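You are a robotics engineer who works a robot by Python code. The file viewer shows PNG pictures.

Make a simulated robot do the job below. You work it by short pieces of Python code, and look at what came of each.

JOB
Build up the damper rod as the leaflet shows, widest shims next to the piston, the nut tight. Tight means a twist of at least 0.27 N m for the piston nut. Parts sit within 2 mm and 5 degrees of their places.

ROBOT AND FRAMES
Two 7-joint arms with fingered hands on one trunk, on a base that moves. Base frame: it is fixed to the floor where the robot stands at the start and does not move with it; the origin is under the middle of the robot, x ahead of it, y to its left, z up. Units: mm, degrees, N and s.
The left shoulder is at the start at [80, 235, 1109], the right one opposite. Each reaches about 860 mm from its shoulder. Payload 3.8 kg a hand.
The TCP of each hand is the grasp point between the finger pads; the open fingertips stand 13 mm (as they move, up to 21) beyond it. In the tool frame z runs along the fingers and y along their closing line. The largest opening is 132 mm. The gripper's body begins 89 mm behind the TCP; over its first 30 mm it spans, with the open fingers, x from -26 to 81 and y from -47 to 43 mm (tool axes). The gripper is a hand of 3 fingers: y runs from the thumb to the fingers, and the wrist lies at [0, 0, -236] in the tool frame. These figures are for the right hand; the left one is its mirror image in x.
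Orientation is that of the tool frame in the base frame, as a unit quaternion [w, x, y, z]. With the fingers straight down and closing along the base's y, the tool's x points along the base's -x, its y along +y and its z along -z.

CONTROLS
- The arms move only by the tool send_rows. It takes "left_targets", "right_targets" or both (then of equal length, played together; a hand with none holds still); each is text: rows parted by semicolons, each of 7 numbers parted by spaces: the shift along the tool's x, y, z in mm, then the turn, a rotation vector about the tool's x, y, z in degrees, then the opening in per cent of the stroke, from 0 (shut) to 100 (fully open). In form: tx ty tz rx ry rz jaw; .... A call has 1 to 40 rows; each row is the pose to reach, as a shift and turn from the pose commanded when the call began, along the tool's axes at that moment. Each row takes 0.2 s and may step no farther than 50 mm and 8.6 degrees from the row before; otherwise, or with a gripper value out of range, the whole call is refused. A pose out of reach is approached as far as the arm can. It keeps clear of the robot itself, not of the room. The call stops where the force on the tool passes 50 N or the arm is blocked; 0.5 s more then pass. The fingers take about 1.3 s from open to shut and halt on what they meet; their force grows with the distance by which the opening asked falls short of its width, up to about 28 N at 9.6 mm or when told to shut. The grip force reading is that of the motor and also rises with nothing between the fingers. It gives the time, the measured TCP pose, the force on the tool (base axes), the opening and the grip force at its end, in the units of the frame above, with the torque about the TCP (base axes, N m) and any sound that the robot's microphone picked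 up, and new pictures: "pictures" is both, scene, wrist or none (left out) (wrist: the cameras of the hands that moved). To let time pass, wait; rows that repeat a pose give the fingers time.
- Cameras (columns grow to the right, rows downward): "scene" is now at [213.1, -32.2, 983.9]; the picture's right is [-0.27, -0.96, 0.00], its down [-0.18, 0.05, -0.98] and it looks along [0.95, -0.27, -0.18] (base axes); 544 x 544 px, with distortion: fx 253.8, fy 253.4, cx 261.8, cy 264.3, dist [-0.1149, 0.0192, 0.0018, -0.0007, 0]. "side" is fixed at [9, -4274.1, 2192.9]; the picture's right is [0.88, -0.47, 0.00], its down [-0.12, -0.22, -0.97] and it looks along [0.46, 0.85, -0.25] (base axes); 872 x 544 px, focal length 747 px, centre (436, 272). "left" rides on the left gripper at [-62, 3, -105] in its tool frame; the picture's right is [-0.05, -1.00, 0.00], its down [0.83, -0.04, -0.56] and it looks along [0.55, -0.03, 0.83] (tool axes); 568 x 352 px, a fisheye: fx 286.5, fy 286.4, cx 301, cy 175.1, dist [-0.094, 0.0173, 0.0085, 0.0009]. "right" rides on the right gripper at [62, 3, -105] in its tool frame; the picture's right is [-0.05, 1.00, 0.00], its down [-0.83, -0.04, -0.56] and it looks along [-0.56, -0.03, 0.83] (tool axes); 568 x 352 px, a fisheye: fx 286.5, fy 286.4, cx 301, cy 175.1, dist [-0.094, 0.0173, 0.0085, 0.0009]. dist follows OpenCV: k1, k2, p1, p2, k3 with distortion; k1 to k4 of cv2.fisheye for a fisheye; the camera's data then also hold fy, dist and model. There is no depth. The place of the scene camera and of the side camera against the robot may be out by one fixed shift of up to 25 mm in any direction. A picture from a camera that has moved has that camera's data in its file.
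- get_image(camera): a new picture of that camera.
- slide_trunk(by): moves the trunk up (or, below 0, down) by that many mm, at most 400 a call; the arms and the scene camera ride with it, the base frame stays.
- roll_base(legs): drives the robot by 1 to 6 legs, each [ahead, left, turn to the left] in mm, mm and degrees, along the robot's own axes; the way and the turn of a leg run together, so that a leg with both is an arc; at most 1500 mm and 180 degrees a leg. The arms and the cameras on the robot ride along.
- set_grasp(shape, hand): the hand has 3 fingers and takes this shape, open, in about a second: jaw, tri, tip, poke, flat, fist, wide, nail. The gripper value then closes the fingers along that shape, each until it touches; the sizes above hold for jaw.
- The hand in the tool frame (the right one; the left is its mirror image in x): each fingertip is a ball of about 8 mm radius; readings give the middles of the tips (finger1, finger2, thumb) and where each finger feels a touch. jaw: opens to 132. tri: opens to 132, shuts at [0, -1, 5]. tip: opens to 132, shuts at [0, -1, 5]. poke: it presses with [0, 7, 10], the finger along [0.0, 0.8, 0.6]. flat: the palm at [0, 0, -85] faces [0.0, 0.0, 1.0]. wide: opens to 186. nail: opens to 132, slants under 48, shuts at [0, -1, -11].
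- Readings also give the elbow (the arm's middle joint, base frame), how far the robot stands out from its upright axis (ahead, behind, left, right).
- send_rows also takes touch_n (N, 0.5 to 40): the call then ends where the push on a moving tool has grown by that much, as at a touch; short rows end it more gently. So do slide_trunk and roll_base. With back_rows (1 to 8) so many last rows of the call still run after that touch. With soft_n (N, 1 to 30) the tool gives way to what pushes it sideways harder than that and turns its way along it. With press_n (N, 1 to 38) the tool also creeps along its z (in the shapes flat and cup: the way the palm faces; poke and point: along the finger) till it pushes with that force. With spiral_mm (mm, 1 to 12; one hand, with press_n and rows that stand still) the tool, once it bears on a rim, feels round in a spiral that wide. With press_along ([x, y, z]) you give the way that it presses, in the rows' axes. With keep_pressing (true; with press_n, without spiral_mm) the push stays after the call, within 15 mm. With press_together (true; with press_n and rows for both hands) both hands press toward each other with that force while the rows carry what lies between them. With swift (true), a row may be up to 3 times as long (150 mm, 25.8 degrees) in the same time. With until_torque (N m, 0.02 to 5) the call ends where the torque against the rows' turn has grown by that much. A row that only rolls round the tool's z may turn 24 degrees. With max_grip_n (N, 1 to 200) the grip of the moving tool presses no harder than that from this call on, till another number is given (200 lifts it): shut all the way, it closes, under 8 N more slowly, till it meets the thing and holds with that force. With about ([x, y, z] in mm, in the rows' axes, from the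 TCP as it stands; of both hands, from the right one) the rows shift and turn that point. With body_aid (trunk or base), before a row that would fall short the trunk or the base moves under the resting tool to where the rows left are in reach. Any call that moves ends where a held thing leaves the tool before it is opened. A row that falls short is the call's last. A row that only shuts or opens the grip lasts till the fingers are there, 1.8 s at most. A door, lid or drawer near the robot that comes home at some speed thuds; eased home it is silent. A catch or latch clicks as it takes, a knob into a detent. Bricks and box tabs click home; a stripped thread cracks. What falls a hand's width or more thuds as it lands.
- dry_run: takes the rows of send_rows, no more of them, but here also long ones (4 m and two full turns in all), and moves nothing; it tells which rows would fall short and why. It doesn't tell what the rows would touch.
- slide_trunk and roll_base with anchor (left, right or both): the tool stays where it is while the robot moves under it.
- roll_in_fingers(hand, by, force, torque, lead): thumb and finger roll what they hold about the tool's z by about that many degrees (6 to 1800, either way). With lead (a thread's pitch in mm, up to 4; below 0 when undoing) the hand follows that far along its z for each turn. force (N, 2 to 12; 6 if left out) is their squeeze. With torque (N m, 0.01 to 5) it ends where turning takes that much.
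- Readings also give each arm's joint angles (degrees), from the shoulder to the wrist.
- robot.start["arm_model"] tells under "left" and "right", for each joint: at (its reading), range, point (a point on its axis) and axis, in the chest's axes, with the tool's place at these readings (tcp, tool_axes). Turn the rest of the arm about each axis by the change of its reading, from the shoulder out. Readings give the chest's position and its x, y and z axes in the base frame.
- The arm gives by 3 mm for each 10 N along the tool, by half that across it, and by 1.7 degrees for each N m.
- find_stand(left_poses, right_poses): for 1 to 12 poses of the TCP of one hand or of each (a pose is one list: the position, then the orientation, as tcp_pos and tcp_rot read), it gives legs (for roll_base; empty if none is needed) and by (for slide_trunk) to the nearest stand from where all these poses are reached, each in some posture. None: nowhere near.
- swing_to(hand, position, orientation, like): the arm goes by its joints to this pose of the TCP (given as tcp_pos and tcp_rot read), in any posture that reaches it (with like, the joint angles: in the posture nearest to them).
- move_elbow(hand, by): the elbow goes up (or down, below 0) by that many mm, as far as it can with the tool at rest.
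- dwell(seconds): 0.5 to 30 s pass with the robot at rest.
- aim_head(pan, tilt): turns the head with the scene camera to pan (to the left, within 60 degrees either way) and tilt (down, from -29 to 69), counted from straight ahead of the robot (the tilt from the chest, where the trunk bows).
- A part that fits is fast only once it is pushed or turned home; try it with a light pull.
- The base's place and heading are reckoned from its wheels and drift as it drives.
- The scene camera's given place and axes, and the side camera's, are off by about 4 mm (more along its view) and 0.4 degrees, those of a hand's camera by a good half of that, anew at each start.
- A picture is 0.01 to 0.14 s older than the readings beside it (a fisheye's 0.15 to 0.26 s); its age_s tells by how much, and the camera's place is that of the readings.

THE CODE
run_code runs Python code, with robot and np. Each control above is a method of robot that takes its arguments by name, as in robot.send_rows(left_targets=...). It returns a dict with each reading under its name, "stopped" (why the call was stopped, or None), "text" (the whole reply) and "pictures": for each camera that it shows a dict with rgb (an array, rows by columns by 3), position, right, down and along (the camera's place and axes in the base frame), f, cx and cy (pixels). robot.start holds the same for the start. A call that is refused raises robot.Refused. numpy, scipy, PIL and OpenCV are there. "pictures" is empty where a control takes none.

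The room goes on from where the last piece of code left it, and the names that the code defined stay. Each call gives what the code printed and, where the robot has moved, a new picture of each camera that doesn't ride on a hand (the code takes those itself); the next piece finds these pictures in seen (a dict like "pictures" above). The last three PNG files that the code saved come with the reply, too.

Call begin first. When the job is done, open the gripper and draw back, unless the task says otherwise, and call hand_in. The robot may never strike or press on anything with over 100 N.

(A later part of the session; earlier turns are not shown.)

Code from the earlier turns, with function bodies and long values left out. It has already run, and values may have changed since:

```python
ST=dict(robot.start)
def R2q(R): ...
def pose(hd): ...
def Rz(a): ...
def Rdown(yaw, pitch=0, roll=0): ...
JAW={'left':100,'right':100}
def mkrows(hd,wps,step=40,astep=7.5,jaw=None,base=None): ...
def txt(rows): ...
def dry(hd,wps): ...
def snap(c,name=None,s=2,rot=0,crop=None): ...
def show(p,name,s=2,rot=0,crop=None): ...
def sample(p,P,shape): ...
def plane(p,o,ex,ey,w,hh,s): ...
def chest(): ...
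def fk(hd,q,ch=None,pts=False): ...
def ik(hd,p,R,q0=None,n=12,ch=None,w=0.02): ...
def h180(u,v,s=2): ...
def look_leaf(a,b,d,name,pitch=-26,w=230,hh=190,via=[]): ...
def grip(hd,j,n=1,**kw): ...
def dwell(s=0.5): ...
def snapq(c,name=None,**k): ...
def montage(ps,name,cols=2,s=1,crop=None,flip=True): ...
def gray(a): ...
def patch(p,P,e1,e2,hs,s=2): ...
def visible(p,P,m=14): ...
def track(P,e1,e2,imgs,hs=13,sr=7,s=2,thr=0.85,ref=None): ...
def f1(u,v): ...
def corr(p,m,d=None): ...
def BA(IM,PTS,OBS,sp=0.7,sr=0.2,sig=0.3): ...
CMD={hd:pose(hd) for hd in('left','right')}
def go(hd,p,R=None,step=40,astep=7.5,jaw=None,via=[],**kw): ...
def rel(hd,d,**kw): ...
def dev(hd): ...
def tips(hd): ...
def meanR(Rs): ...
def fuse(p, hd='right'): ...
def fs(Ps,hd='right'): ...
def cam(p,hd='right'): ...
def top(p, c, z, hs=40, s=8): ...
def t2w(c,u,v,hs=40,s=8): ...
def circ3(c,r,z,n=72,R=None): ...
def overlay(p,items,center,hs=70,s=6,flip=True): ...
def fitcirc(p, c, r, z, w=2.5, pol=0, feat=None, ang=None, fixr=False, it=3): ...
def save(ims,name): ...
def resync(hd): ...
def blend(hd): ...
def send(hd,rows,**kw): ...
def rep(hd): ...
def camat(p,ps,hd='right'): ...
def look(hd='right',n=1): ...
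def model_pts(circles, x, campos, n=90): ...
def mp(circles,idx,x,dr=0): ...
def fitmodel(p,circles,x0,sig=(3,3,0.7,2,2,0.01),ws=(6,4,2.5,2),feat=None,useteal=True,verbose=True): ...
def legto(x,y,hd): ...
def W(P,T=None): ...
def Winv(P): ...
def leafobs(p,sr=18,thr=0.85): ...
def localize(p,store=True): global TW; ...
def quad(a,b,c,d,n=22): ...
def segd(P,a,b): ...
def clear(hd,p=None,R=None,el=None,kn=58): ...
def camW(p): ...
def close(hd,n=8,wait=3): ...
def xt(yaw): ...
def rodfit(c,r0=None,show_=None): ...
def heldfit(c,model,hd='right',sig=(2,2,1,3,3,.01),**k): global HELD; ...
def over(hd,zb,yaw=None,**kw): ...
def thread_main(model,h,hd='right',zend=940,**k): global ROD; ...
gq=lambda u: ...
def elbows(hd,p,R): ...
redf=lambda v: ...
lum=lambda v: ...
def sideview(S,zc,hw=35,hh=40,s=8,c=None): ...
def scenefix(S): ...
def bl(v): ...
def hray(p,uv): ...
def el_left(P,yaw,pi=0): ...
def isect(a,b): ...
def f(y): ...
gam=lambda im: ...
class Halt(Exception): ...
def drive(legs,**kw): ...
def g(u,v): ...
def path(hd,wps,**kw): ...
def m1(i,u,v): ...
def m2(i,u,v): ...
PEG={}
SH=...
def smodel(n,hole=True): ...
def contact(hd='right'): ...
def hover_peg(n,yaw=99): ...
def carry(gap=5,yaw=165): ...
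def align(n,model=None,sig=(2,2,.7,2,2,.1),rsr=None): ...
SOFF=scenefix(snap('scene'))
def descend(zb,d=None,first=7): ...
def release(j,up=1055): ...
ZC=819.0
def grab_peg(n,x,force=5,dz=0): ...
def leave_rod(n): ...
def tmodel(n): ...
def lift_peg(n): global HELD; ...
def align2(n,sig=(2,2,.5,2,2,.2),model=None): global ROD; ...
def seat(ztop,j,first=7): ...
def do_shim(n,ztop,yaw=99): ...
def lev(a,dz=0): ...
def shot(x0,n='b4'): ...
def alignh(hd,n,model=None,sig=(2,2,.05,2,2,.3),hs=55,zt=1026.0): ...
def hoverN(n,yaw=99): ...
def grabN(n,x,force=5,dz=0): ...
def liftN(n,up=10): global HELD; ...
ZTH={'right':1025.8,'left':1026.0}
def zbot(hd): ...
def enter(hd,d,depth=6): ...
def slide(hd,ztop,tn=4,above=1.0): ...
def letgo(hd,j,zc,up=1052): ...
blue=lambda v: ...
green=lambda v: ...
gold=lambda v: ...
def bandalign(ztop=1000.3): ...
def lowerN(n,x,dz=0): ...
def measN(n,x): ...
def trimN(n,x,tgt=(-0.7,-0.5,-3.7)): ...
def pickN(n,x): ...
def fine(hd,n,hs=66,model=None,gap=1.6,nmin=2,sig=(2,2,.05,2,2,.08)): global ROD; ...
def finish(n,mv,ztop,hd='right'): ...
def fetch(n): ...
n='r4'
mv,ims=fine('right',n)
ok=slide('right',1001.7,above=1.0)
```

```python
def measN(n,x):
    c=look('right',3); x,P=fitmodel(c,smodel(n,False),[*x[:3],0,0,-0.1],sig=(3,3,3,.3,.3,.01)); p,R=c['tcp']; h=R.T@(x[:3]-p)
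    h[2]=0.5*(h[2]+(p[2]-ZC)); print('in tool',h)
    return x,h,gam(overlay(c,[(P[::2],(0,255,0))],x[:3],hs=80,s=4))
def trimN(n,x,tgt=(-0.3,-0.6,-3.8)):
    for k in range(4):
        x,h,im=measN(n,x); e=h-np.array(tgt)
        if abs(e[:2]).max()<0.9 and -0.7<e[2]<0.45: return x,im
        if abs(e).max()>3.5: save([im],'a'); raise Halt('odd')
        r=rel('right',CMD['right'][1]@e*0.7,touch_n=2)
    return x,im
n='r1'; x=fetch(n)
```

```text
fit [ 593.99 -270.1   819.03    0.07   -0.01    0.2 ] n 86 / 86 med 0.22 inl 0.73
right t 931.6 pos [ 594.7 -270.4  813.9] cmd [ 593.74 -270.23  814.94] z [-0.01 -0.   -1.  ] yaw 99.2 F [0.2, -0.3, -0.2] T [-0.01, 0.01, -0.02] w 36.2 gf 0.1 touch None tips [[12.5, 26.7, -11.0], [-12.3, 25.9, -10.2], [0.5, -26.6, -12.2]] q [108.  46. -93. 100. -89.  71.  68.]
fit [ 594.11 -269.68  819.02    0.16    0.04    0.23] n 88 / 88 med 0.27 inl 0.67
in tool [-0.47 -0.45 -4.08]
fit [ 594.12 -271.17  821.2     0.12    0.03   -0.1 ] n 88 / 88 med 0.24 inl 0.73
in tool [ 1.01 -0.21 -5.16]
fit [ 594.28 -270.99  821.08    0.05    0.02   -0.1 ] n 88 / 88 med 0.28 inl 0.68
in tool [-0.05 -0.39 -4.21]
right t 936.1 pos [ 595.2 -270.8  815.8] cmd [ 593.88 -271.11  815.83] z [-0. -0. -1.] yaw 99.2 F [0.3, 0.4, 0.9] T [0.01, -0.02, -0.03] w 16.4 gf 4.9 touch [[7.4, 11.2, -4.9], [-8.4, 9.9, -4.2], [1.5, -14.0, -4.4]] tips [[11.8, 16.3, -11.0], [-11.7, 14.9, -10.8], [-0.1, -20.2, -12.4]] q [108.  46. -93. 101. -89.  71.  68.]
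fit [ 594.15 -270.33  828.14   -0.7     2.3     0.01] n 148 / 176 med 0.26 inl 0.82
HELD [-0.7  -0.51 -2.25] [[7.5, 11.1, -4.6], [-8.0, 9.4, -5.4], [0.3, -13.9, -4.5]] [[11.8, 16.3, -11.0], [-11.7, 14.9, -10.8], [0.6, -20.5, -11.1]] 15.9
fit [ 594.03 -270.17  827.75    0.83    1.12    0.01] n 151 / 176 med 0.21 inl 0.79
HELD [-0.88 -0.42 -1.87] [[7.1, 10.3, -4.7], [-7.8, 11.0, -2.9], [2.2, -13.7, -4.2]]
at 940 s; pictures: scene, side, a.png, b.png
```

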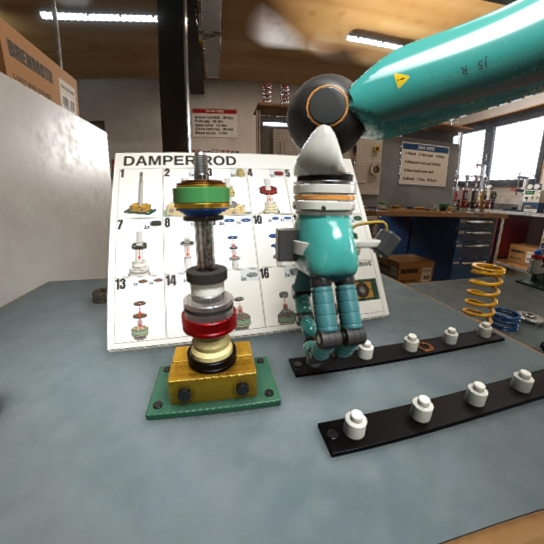

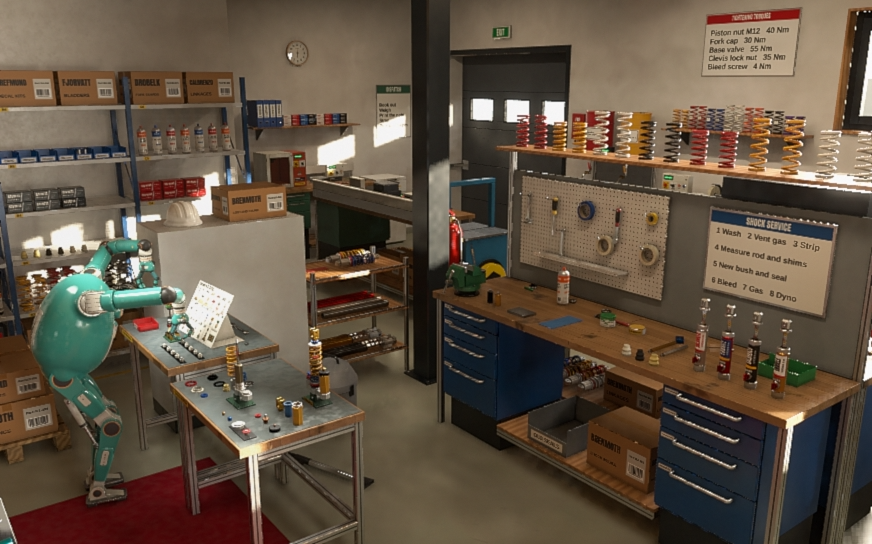

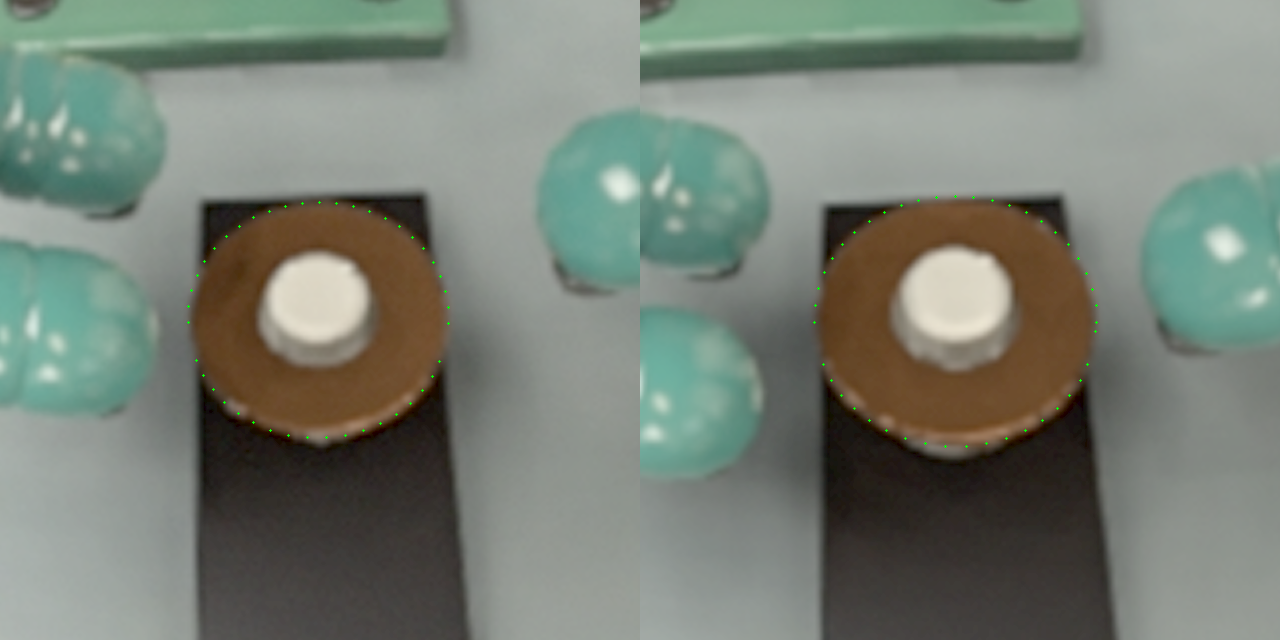

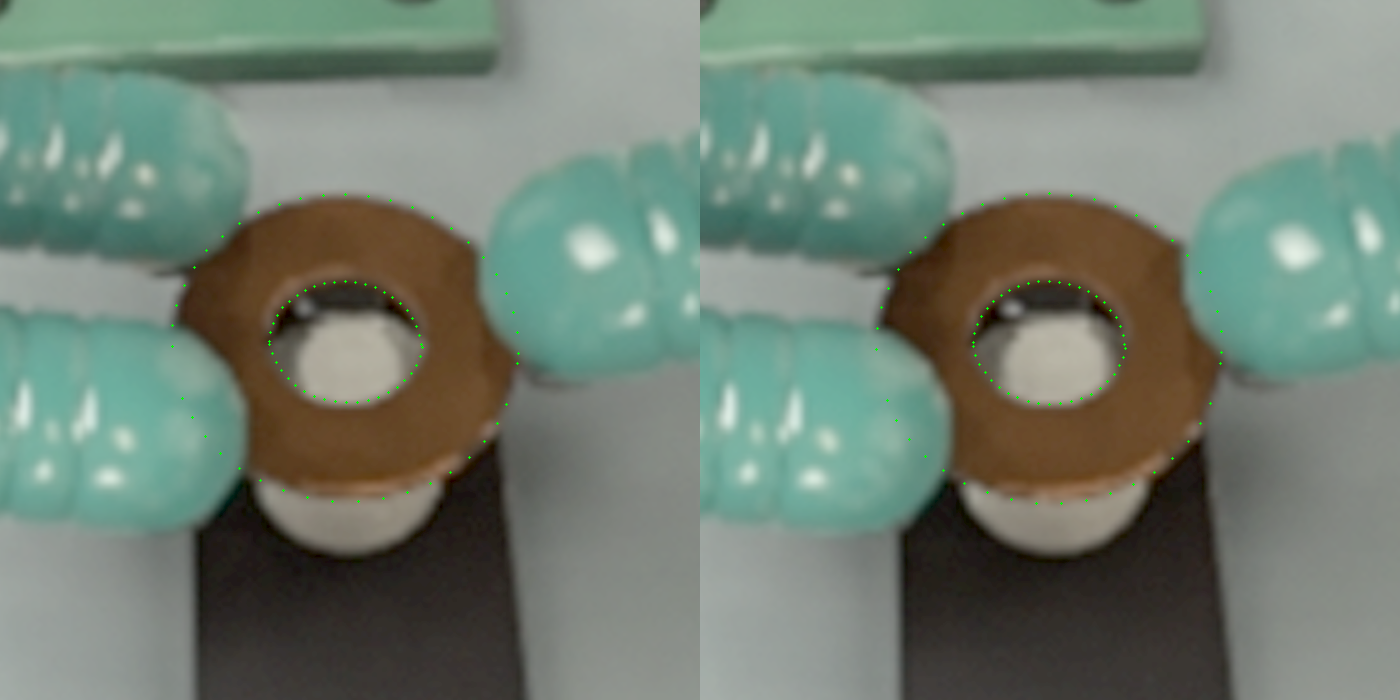

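```python
HELD=np.array([0,-0.5,-3.4])
r=rel('right',[0,-15,160],step=18)
carry(2.5,yaw=165)
mv,ims=fine('right',n); print(mv); save(ims,'a')
```

```text
fit [ 561.29 -160.58 1029.53   -1.95   -3.05   -0.12] n 152 / 180 med 0.28 inl 0.79
fit [ 561.07 -161.15 1025.8    -0.     -0.     -0.12] n 90 / 90 med 0.26 inl 0.78
offset [-0.22 -0.58] part is right of rod by -0.52 gap 3.730382704050271 HELD [ 0.05 -0.29 -3.4 ] touch [[8.3, 10.4, -3.8], [-7.8, 10.7, -4.8], [2.0, -14.7, -3.5]] F [-0.2, -0.2, -0.5]
fit [ 560.93 -161.5  1027.25   -0.35   -1.91   -0.28] n 152 / 180 med 0.35 inl 0.64
fit [ 560.88 -160.97 1025.8     0.     -0.      0.04] n 90 / 90 med 0.11 inl 1.00
offset [-0.05  0.53] part is right of rod by 0.53 gap 1.4471612359675419 HELD [-0.22 -0.16 -3.4 ] touch [[8.1, 11.2, -3.4], [-7.7, 11.1, -3.9], [1.1, -14.1, -3.7]] F [0.4, -0.4, -0.5]
fit [ 561.03 -161.23 1027.28   -0.51   -2.18   -0.26] n 151 / 180 med 0.30 inl 0.70
fit [ 560.96 -160.78 1025.8    -0.     -0.      0.06] n 90 / 90 med 0.12 inl 1.00
offset [-0.07  0.44] part is right of rod by 0.45 gap 1.4759816255184433 HELD [-0.15 -0.19 -3.39] touch [[7.8, 10.5, -3.8], [-8.2, 10.7, -3.0], [1.1, -14.5, -3.9]] F [-0.5, 0.5, -0.3]
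[-0.03  0.22]
at 951 s; pictures: scene, side, a.png
```

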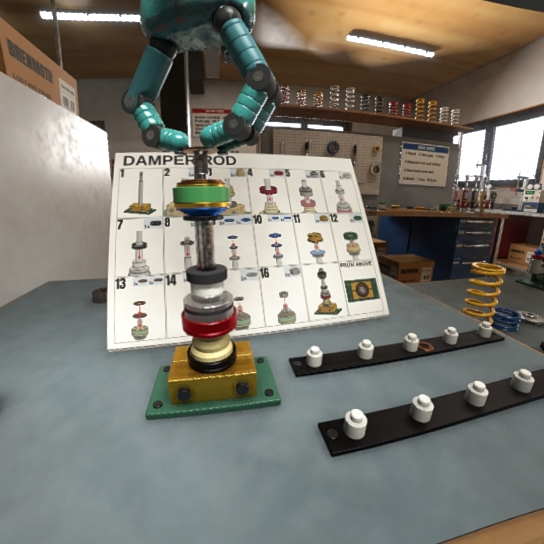

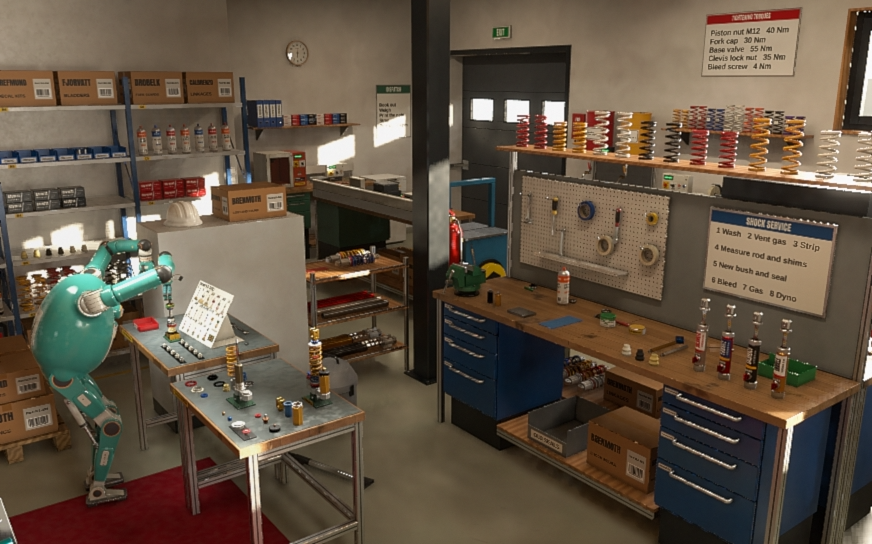

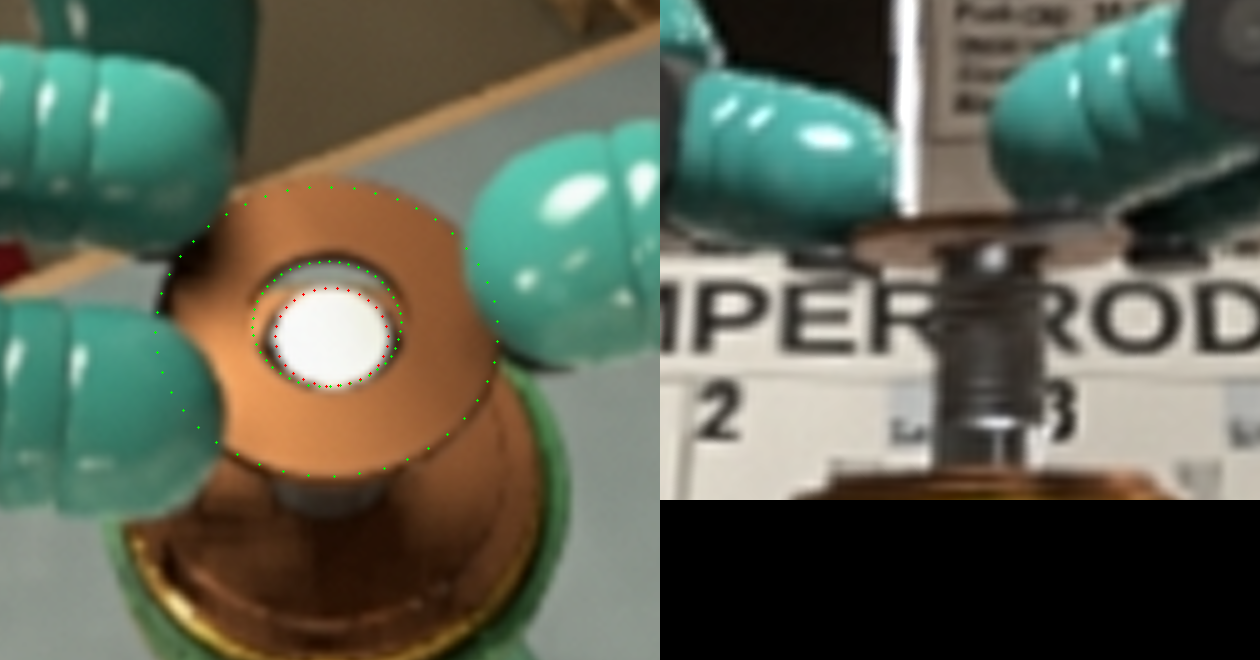

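```python
def finish(n,mv,ztop,hd='right'):
    r,ims=enter(hd,mv/0.7); save(ims,'a')
    T=ST[hd+'_touch']
    if (r['stopped'] and zbot(hd)>ZTH[hd]-4) or ST[hd+'_force'][2]>2 or not(T and all(t is not None for t in T)): raise Halt('check entry')
    ok=slide(hd,ztop,above=1.0)
    if ok: save(letgo(hd,min(50,2*SH[n][0]+9)/1.32,ztop),'b')
    else: save([sideview(snap('scene'),zbot(hd),30,25,10)[0]],'b'); raise Halt('slide')
finish(n,np.array([0.25,0.2]),1003.4)
```

```text
right t 952.9 pos [ 561.  -161.6 1015.3] cmd [ 561.32 -161.31 1016.22] z [ 0. -0. -1.] yaw 164.9 F [0.0, 0.1, -0.1] T [-0.02, -0.02, -0.02] w 16.3 gf 3.0 touch [[7.8, 11.2, -5.4], [-8.0, 10.2, -5.3], [1.0, -13.7, -5.0]] tips [[11.7, 15.8, -11.9], [-11.7, 14.9, -10.8], [-0.2, -19.4, -11.7]] q [125.  35. -77.  92. -72.  91.   9.]
right t 956.0 pos [ 561.3 -162.1 1000.1] cmd [ 561.31 -161.44 1000.86] z [ 0. -0. -1.] yaw 164.9 F [-0.1, -0.7, 1.2] T [-0.04, -0.01, 0.01] w 16.4 gf 3.5 touch [[8.9, 11.4, -4.4], [-7.6, 9.9, -4.5], [0.6, -13.7, -4.6]] tips [[12.1, 14.0, -11.1], [-12.8, 14.4, -10.7], [-0.2, -19.4, -11.7]] q [124.  35. -78.  93. -74.  90.  10.]
at 960 s; pictures: scene, side, a.png, b.png
```

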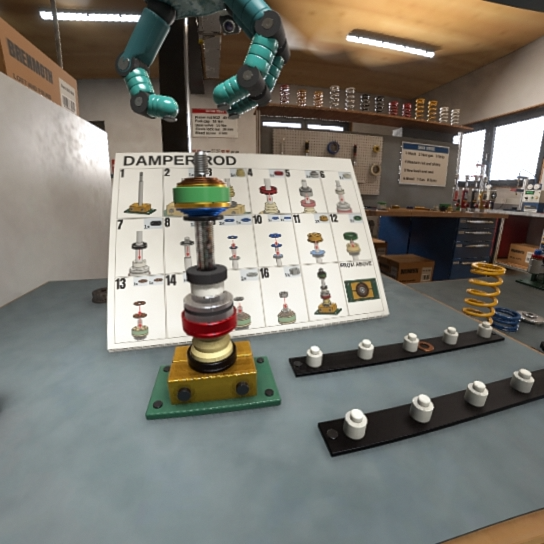

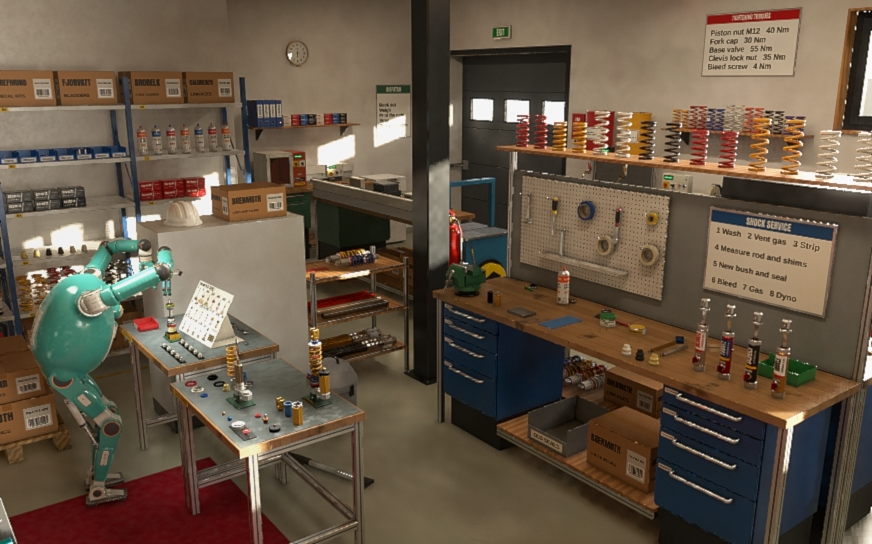

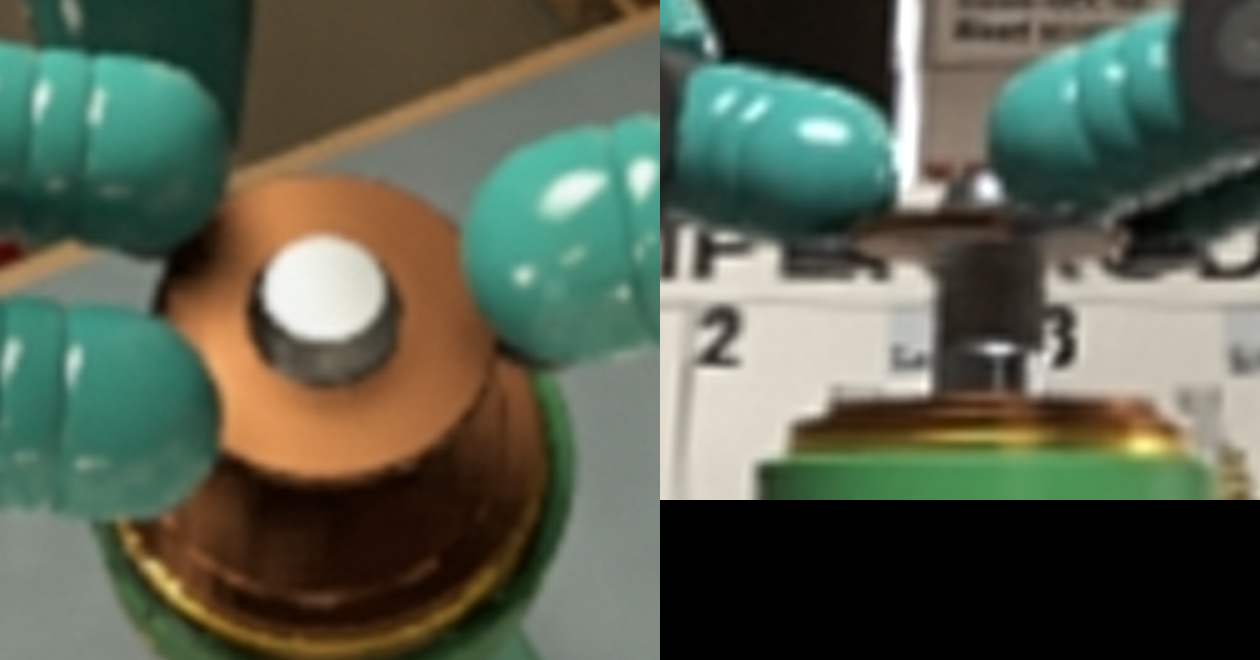

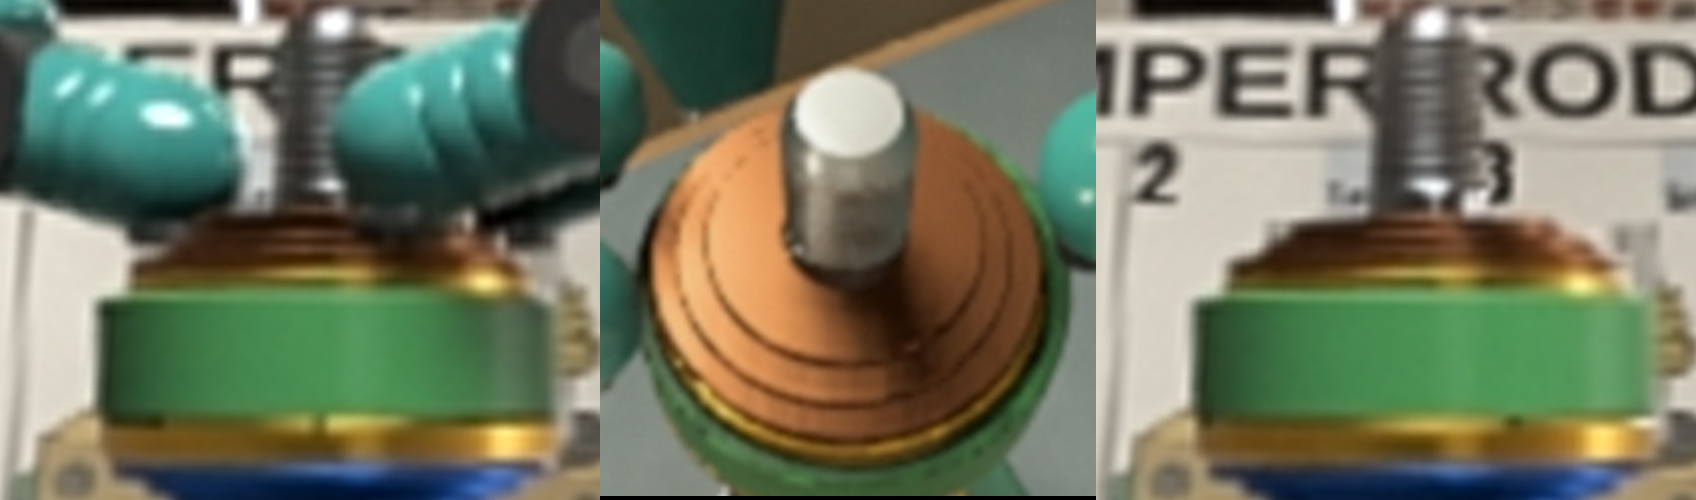

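```python
n='r3'; PEG['r3']=np.array([615.5,-422.3])
leave_rod(n)
path('right',[([*PEG[n],880],Rdown(118))],step=30,jaw=30/1.32)
go('right',[*PEG[n],828],step=12); rep('right')
c=look('right',3); x,P=fitmodel(c,smodel(n),[*PEG[n],805],sig=(3,3,.3,.3,.3,.3))
im=gam(top(c,x,805.5,35,12))
save([gam(overlay(c,[(P[::2],(0,255,0))],x[:3],hs=80,s=5)),im],'a')
```

```text
right t 965.7 pos [ 615.5 -423.2  827.9] cmd [ 615.5  -422.52  827.98] z [-0. -0. -1.] yaw 118.2 F [0.9, -0.3, 0.3] T [0.0, 0.0, 0.01] w 30.4 gf 0.1 touch None tips [[11.6, 23.4, -11.5], [-12.3, 22.7, -11.0], [-0.4, -24.2, -11.9]] q [102.  67. -91. 104. -88.  71.  30.]
fit [ 615.82 -421.96  804.94   -0.01    0.02    0.05] n 173 / 173 med 0.24 inl 0.79
at 966 s; pictures: scene, side, a.png
```

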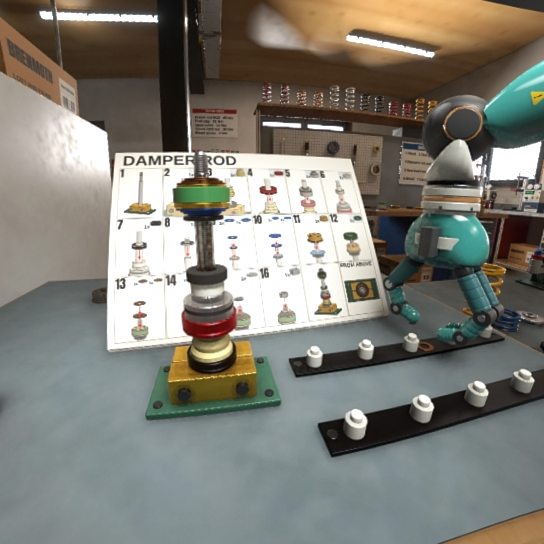

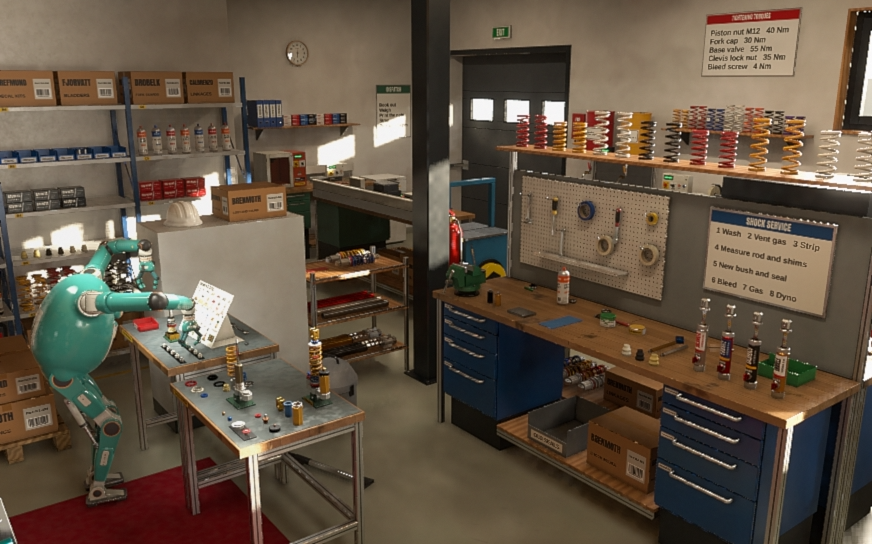

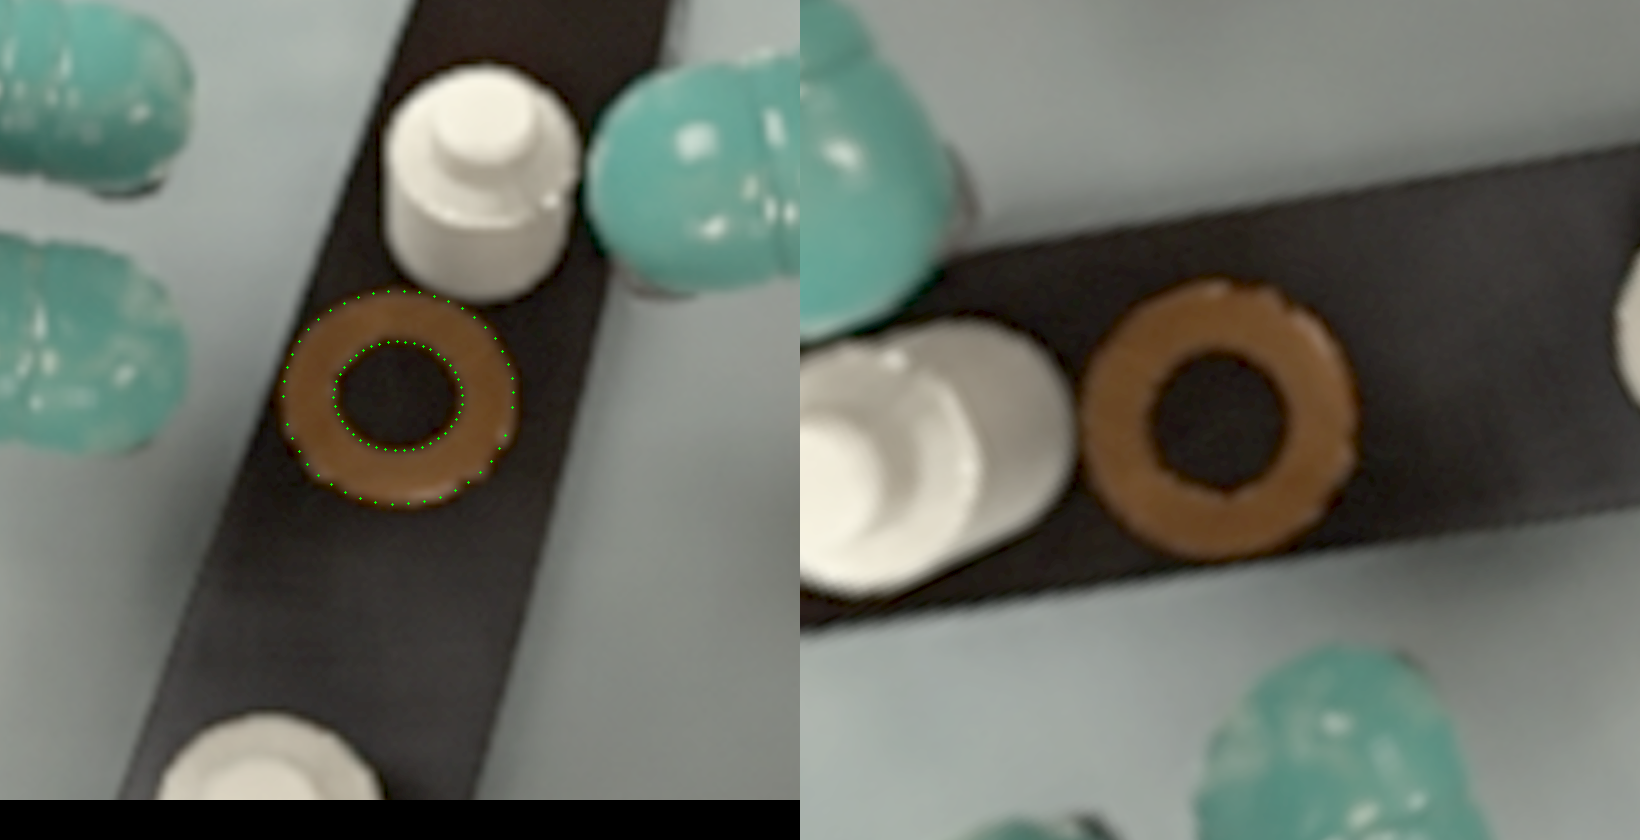

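```python
R3=x[:2].copy()+[0.2,-0.1]; R=Rdown(107)
tgt=np.r_[R3,0]-1.7*R[:,1]
r=go('right',[*tgt[:2],826],R,step=8,jaw=18/1.32); grip('right',18/1.32,n=2)
r=go('right',[*tgt[:2],806],step=2.5,touch_n=1.5); rep('right')
c=look('right',3); x,P=fitmodel(c,smodel(n),[*R3,805],sig=(3,3,.3,.3,.3,.3)); p,R=c['tcp']; print(R.T@(x[:3]-p))
S=snap('scene')
save([gam(overlay(c,[(P[::2],(0,255,0))],x[:3],hs=70,s=6)),overlay(S,[],x[:3]+SOFF,hs=35,s=10,flip=False)],'a')
```

```text
right t 969.6 pos [ 618.1 -420.7  805.6] cmd [ 617.72 -421.42  805.93] z [ 0. -0. -1.] yaw 107.2 F [0.5, -0.2, 0.3] T [0.02, 0.01, 0.01] w 17.4 gf 0.0 touch None tips [[11.5, 16.4, -10.6], [-12.2, 17.1, -10.2], [-0.4, -17.8, -12.2]] q [100.  66. -91. 103. -90.  69.  41.]
fit [ 616.99 -421.62  804.78    0.06   -0.09    0.03] n 167 / 176 med 0.38 inl 0.68
[-0.02  0.75  1.15]
at 970 s; pictures: scene, side, a.png
```

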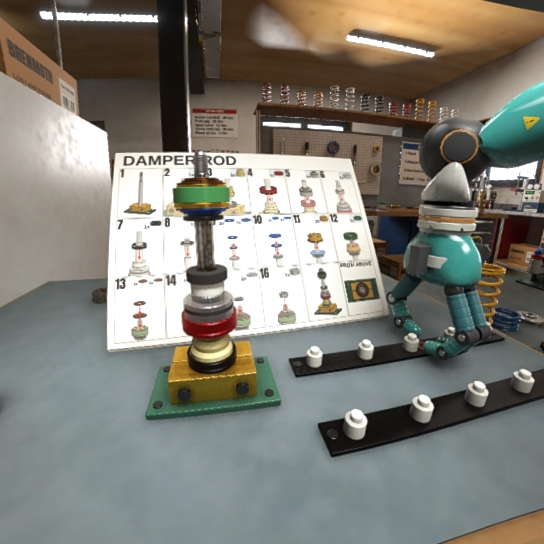

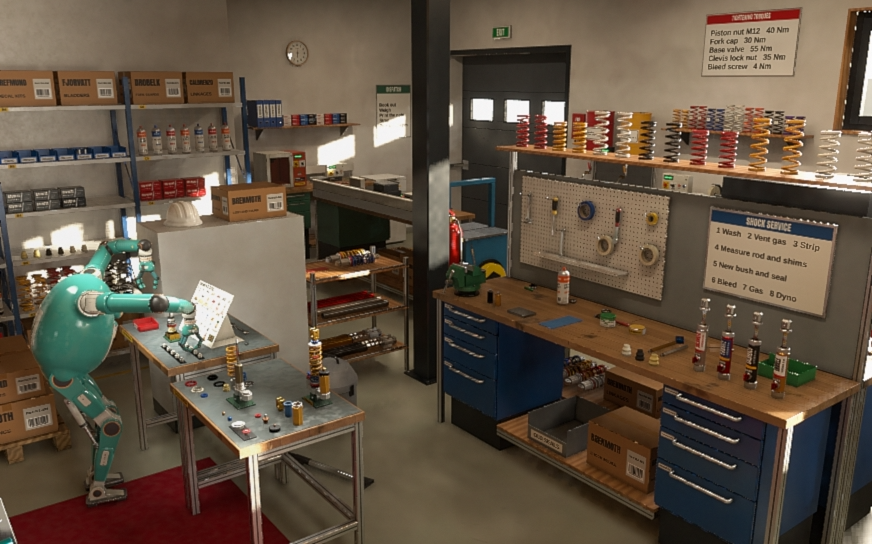

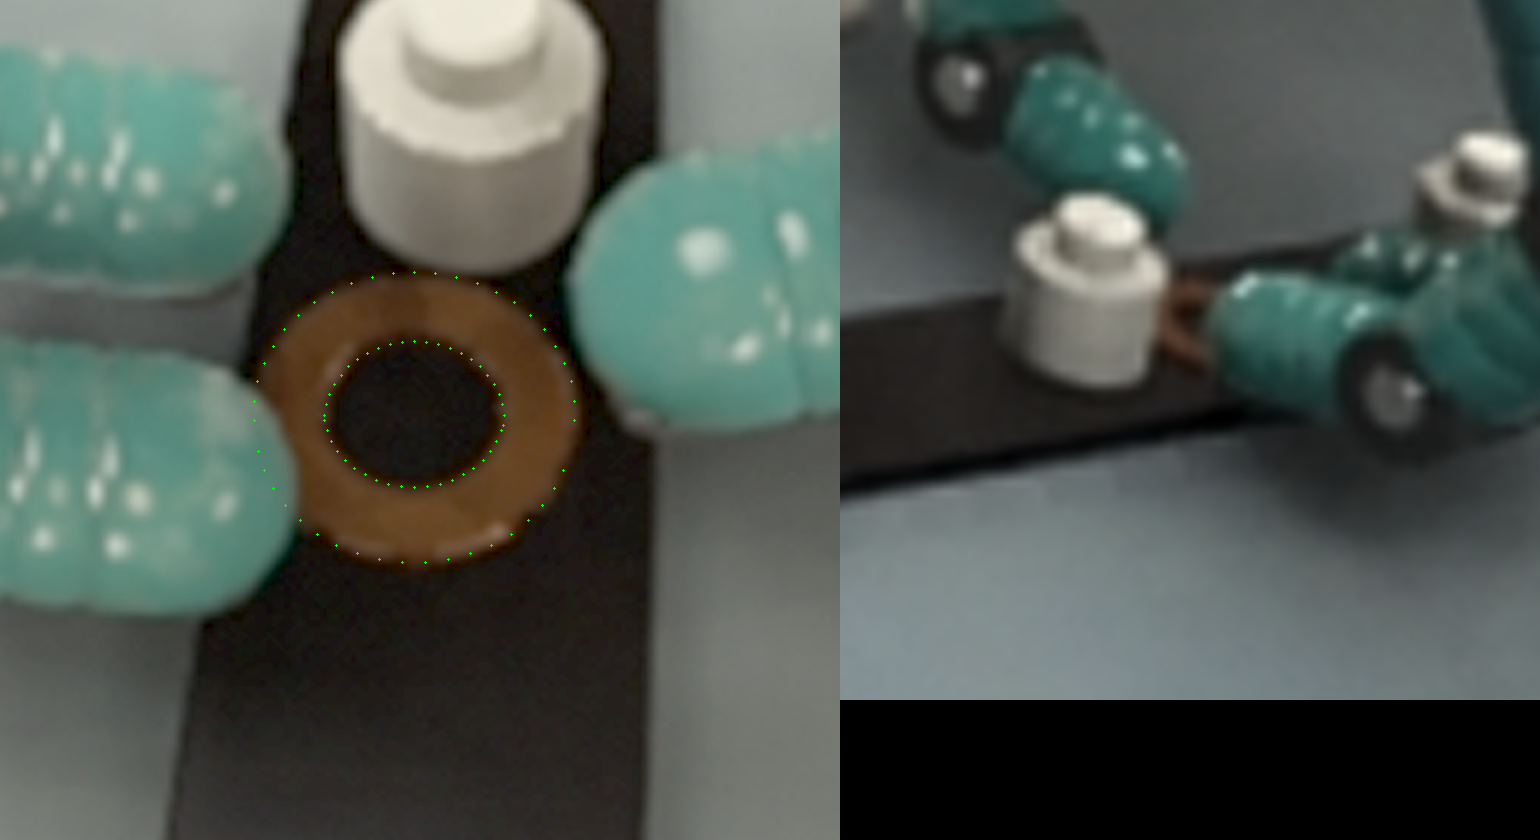

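```python
R=CMD['right'][1]; r=rel('right',-1.1*R[:,1]+[0,0,-2.2],step=1,touch_n=1.5); rep('right')
j=JAW['right']
r=send('right',[[0,0,0,0,0,0,j]]*6,press_n=3); rep('right')
c=look('right',3); x,P=fitmodel(c,smodel(n),[*x[:2],805],sig=(3,3,.3,.3,.3,.3)); p,R=c['tcp']; print(R.T@(x[:3]-p))
S=snap('scene')
save([gam(overlay(c,[(P[::2],(0,255,0))],x[:3],hs=70,s=6)),overlay(S,[],x[:3]+SOFF,hs=35,s=10,flip=False)],'a')
```

```text
right t 971.2 pos [ 620.2 -422.1  803.5] cmd [ 619.01 -421.27  803.69] z [ 0. -0. -1.] yaw 107.2 F [-0.2, 0.2, -0.2] T [0.02, 0.01, 0.03] w 17.4 gf 0.0 touch None tips [[11.5, 16.4, -10.6], [-12.2, 17.1, -10.2], [-0.4, -17.8, -12.2]] q [100.  66. -91. 102. -90.  69.  41.]
right t 972.5 pos [ 618.4 -421.9  801.9] cmd [ 618.4 -421.9  801.9] z [ 0. -0. -1.] yaw 107.2 F [0.4, -1.3, 2.0] T [0.01, -0.03, 0.0] w 17.7 gf 0.0 touch [[11.4, 16.0, -2.7], [-11.9, 12.0, -3.0], [-0.3, -12.3, -3.3]] tips [[11.5, 16.4, -10.6], [-12.5, 16.8, -11.3], [-0.4, -17.8, -12.2]] q [100.  65. -91. 102. -90.  69.  41.]
fit [ 615.72 -421.74  804.77    0.12    0.05    0.14] n 163 / 173 med 0.39 inl 0.59
[-0.95  2.52 -2.87]
at 973 s; pictures: scene, side, a.png
```

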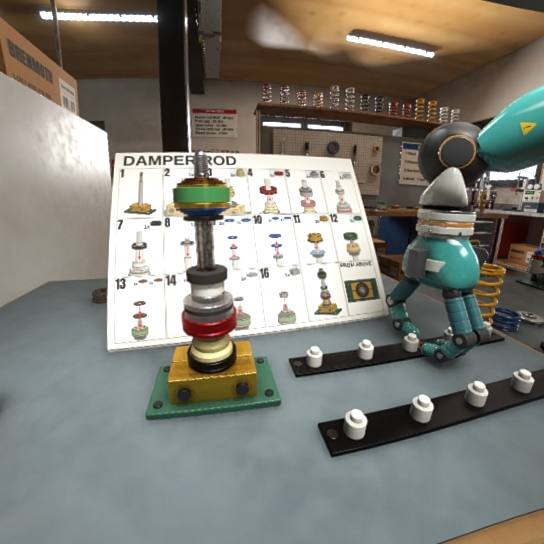

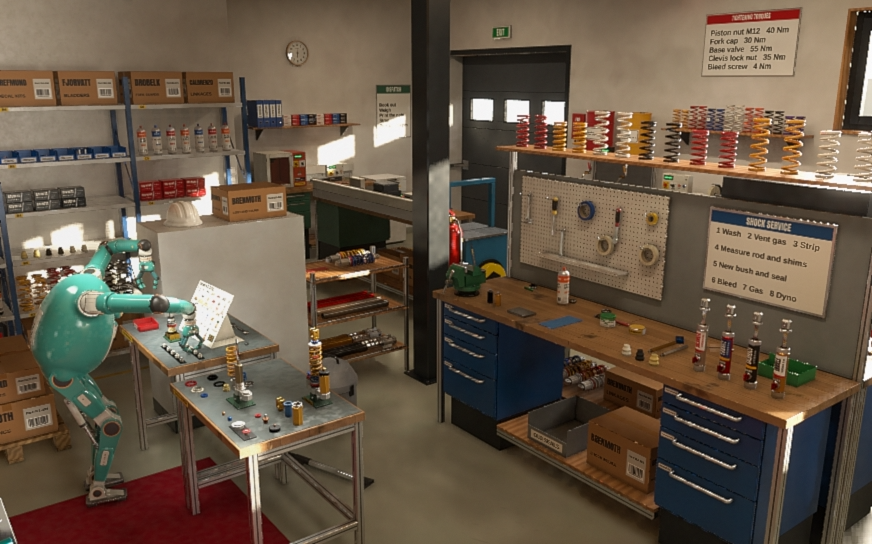

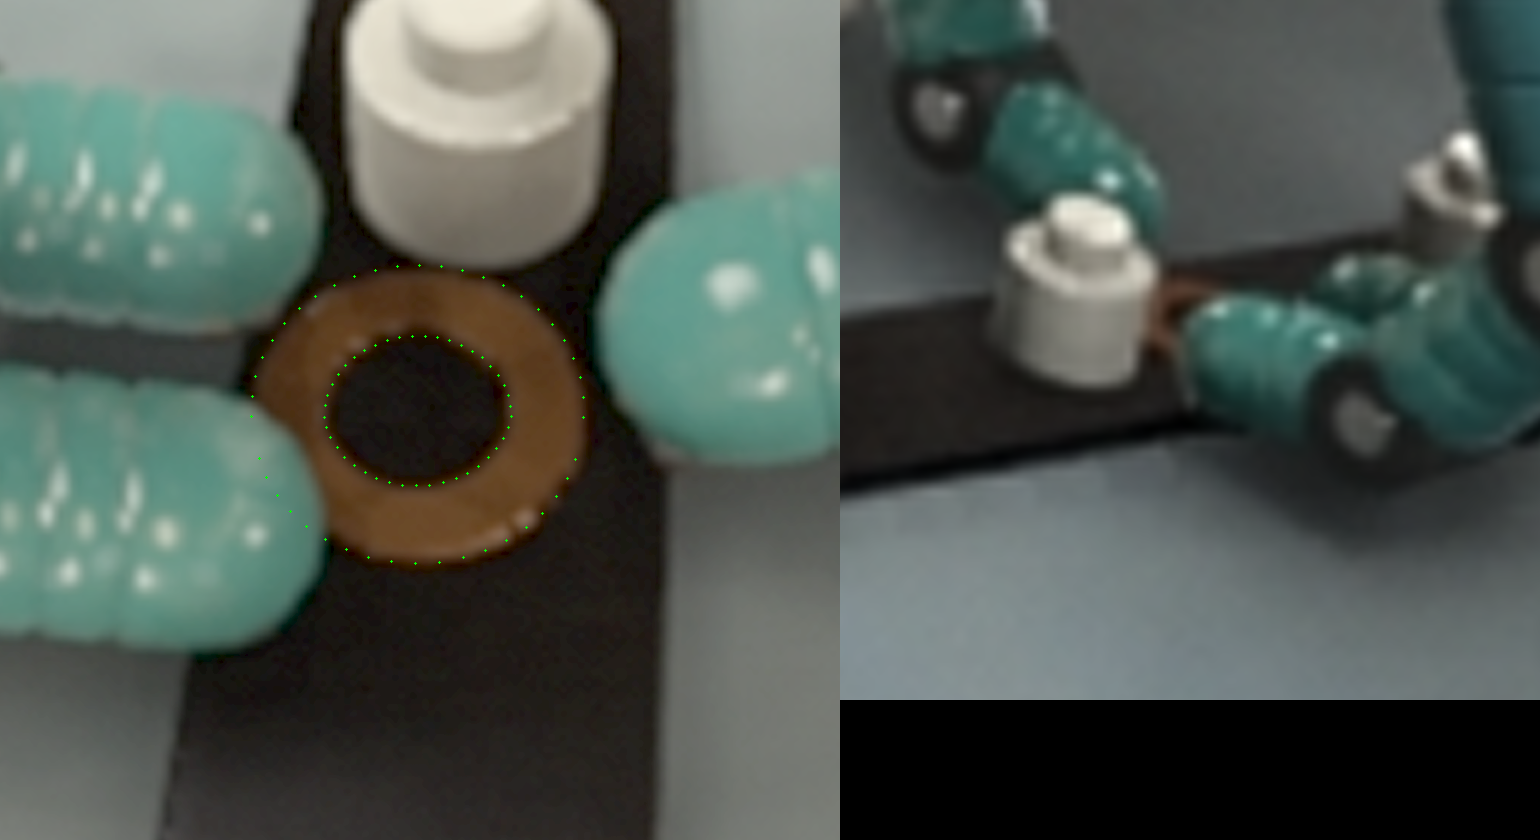

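```python
r=send('right',[[0,0,0,0,0,0,0]]*6,press_n=3,max_grip_n=5); rep('right')
if r['stopped']: raise Halt()
r=rel('right',[0,0,5]+0.8*CMD['right'][1][:,0],step=2); rep('right')
HELD=np.array([-0.5,1.5,-3.2]); ims=[]
for k in range(2):
    c=look('right',2); x,P=heldfit(c,smodel(n),sig=(2,2,1,5,5,.2)); print(HELD,ST['right_touch'])
    ims.append(gam(overlay(c,[(P[::2],(0,255,0))],x[:3],hs=60,s=6)))
    if k==0: grip('right',0,n=12)
save(ims,'a')
```

```text
right t 974.4 pos [ 617.9 -421.9  801.8] cmd [ 617.9 -421.9  801.8] z [ 0. -0. -1.] yaw 107.2 F [-1.5, -0.7, 3.2] T [-0.02, 0.0, -0.02] w 13.1 gf 5.0 touch [[8.4, 10.8, -2.3], [-7.8, 10.5, -3.7], [0.0, -10.9, -4.6]] tips [[12.0, 13.8, -11.3], [-11.8, 14.9, -10.7], [0.4, -14.9, -11.5]] q [100.  65. -91. 102. -90.  69.  41.]
right t 975.5 pos [ 619.5 -421.4  806. ] cmd [ 618.82 -422.03  806.4 ] z [ 0.  0. -1.] yaw 107.2 F [0.2, 0.0, 0.2] T [-0.01, -0.03, -0.02] w 12.7 gf 4.5 touch [[6.5, 8.9, -3.6], [-5.8, 8.6, -2.6], [0.6, -9.6, -4.1]] tips [[12.0, 13.8, -11.3], [-11.8, 14.9, -10.7], [0.4, -14.9, -11.5]] q [100.  66. -91. 102. -90.  70.  41.]
fit [ 618.08 -420.67  808.78    3.33    1.43    0.06] n 151 / 176 med 0.28 inl 0.75
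[-1.52  0.31 -2.38] [[6.9, 9.4, -2.1], [-6.7, 8.7, -3.4], [-0.4, -9.9, -4.2]]
fit [ 617.97 -420.23  807.98    3.26    1.12    0.11] n 151 / 176 med 0.26 inl 0.74
[-1.97  0.28 -1.58] [[7.4, 8.2, -3.2], [-6.9, 9.0, -2.6], [0.2, -9.8, -3.9]]
at 979 s; pictures: scene, side, a.png
```

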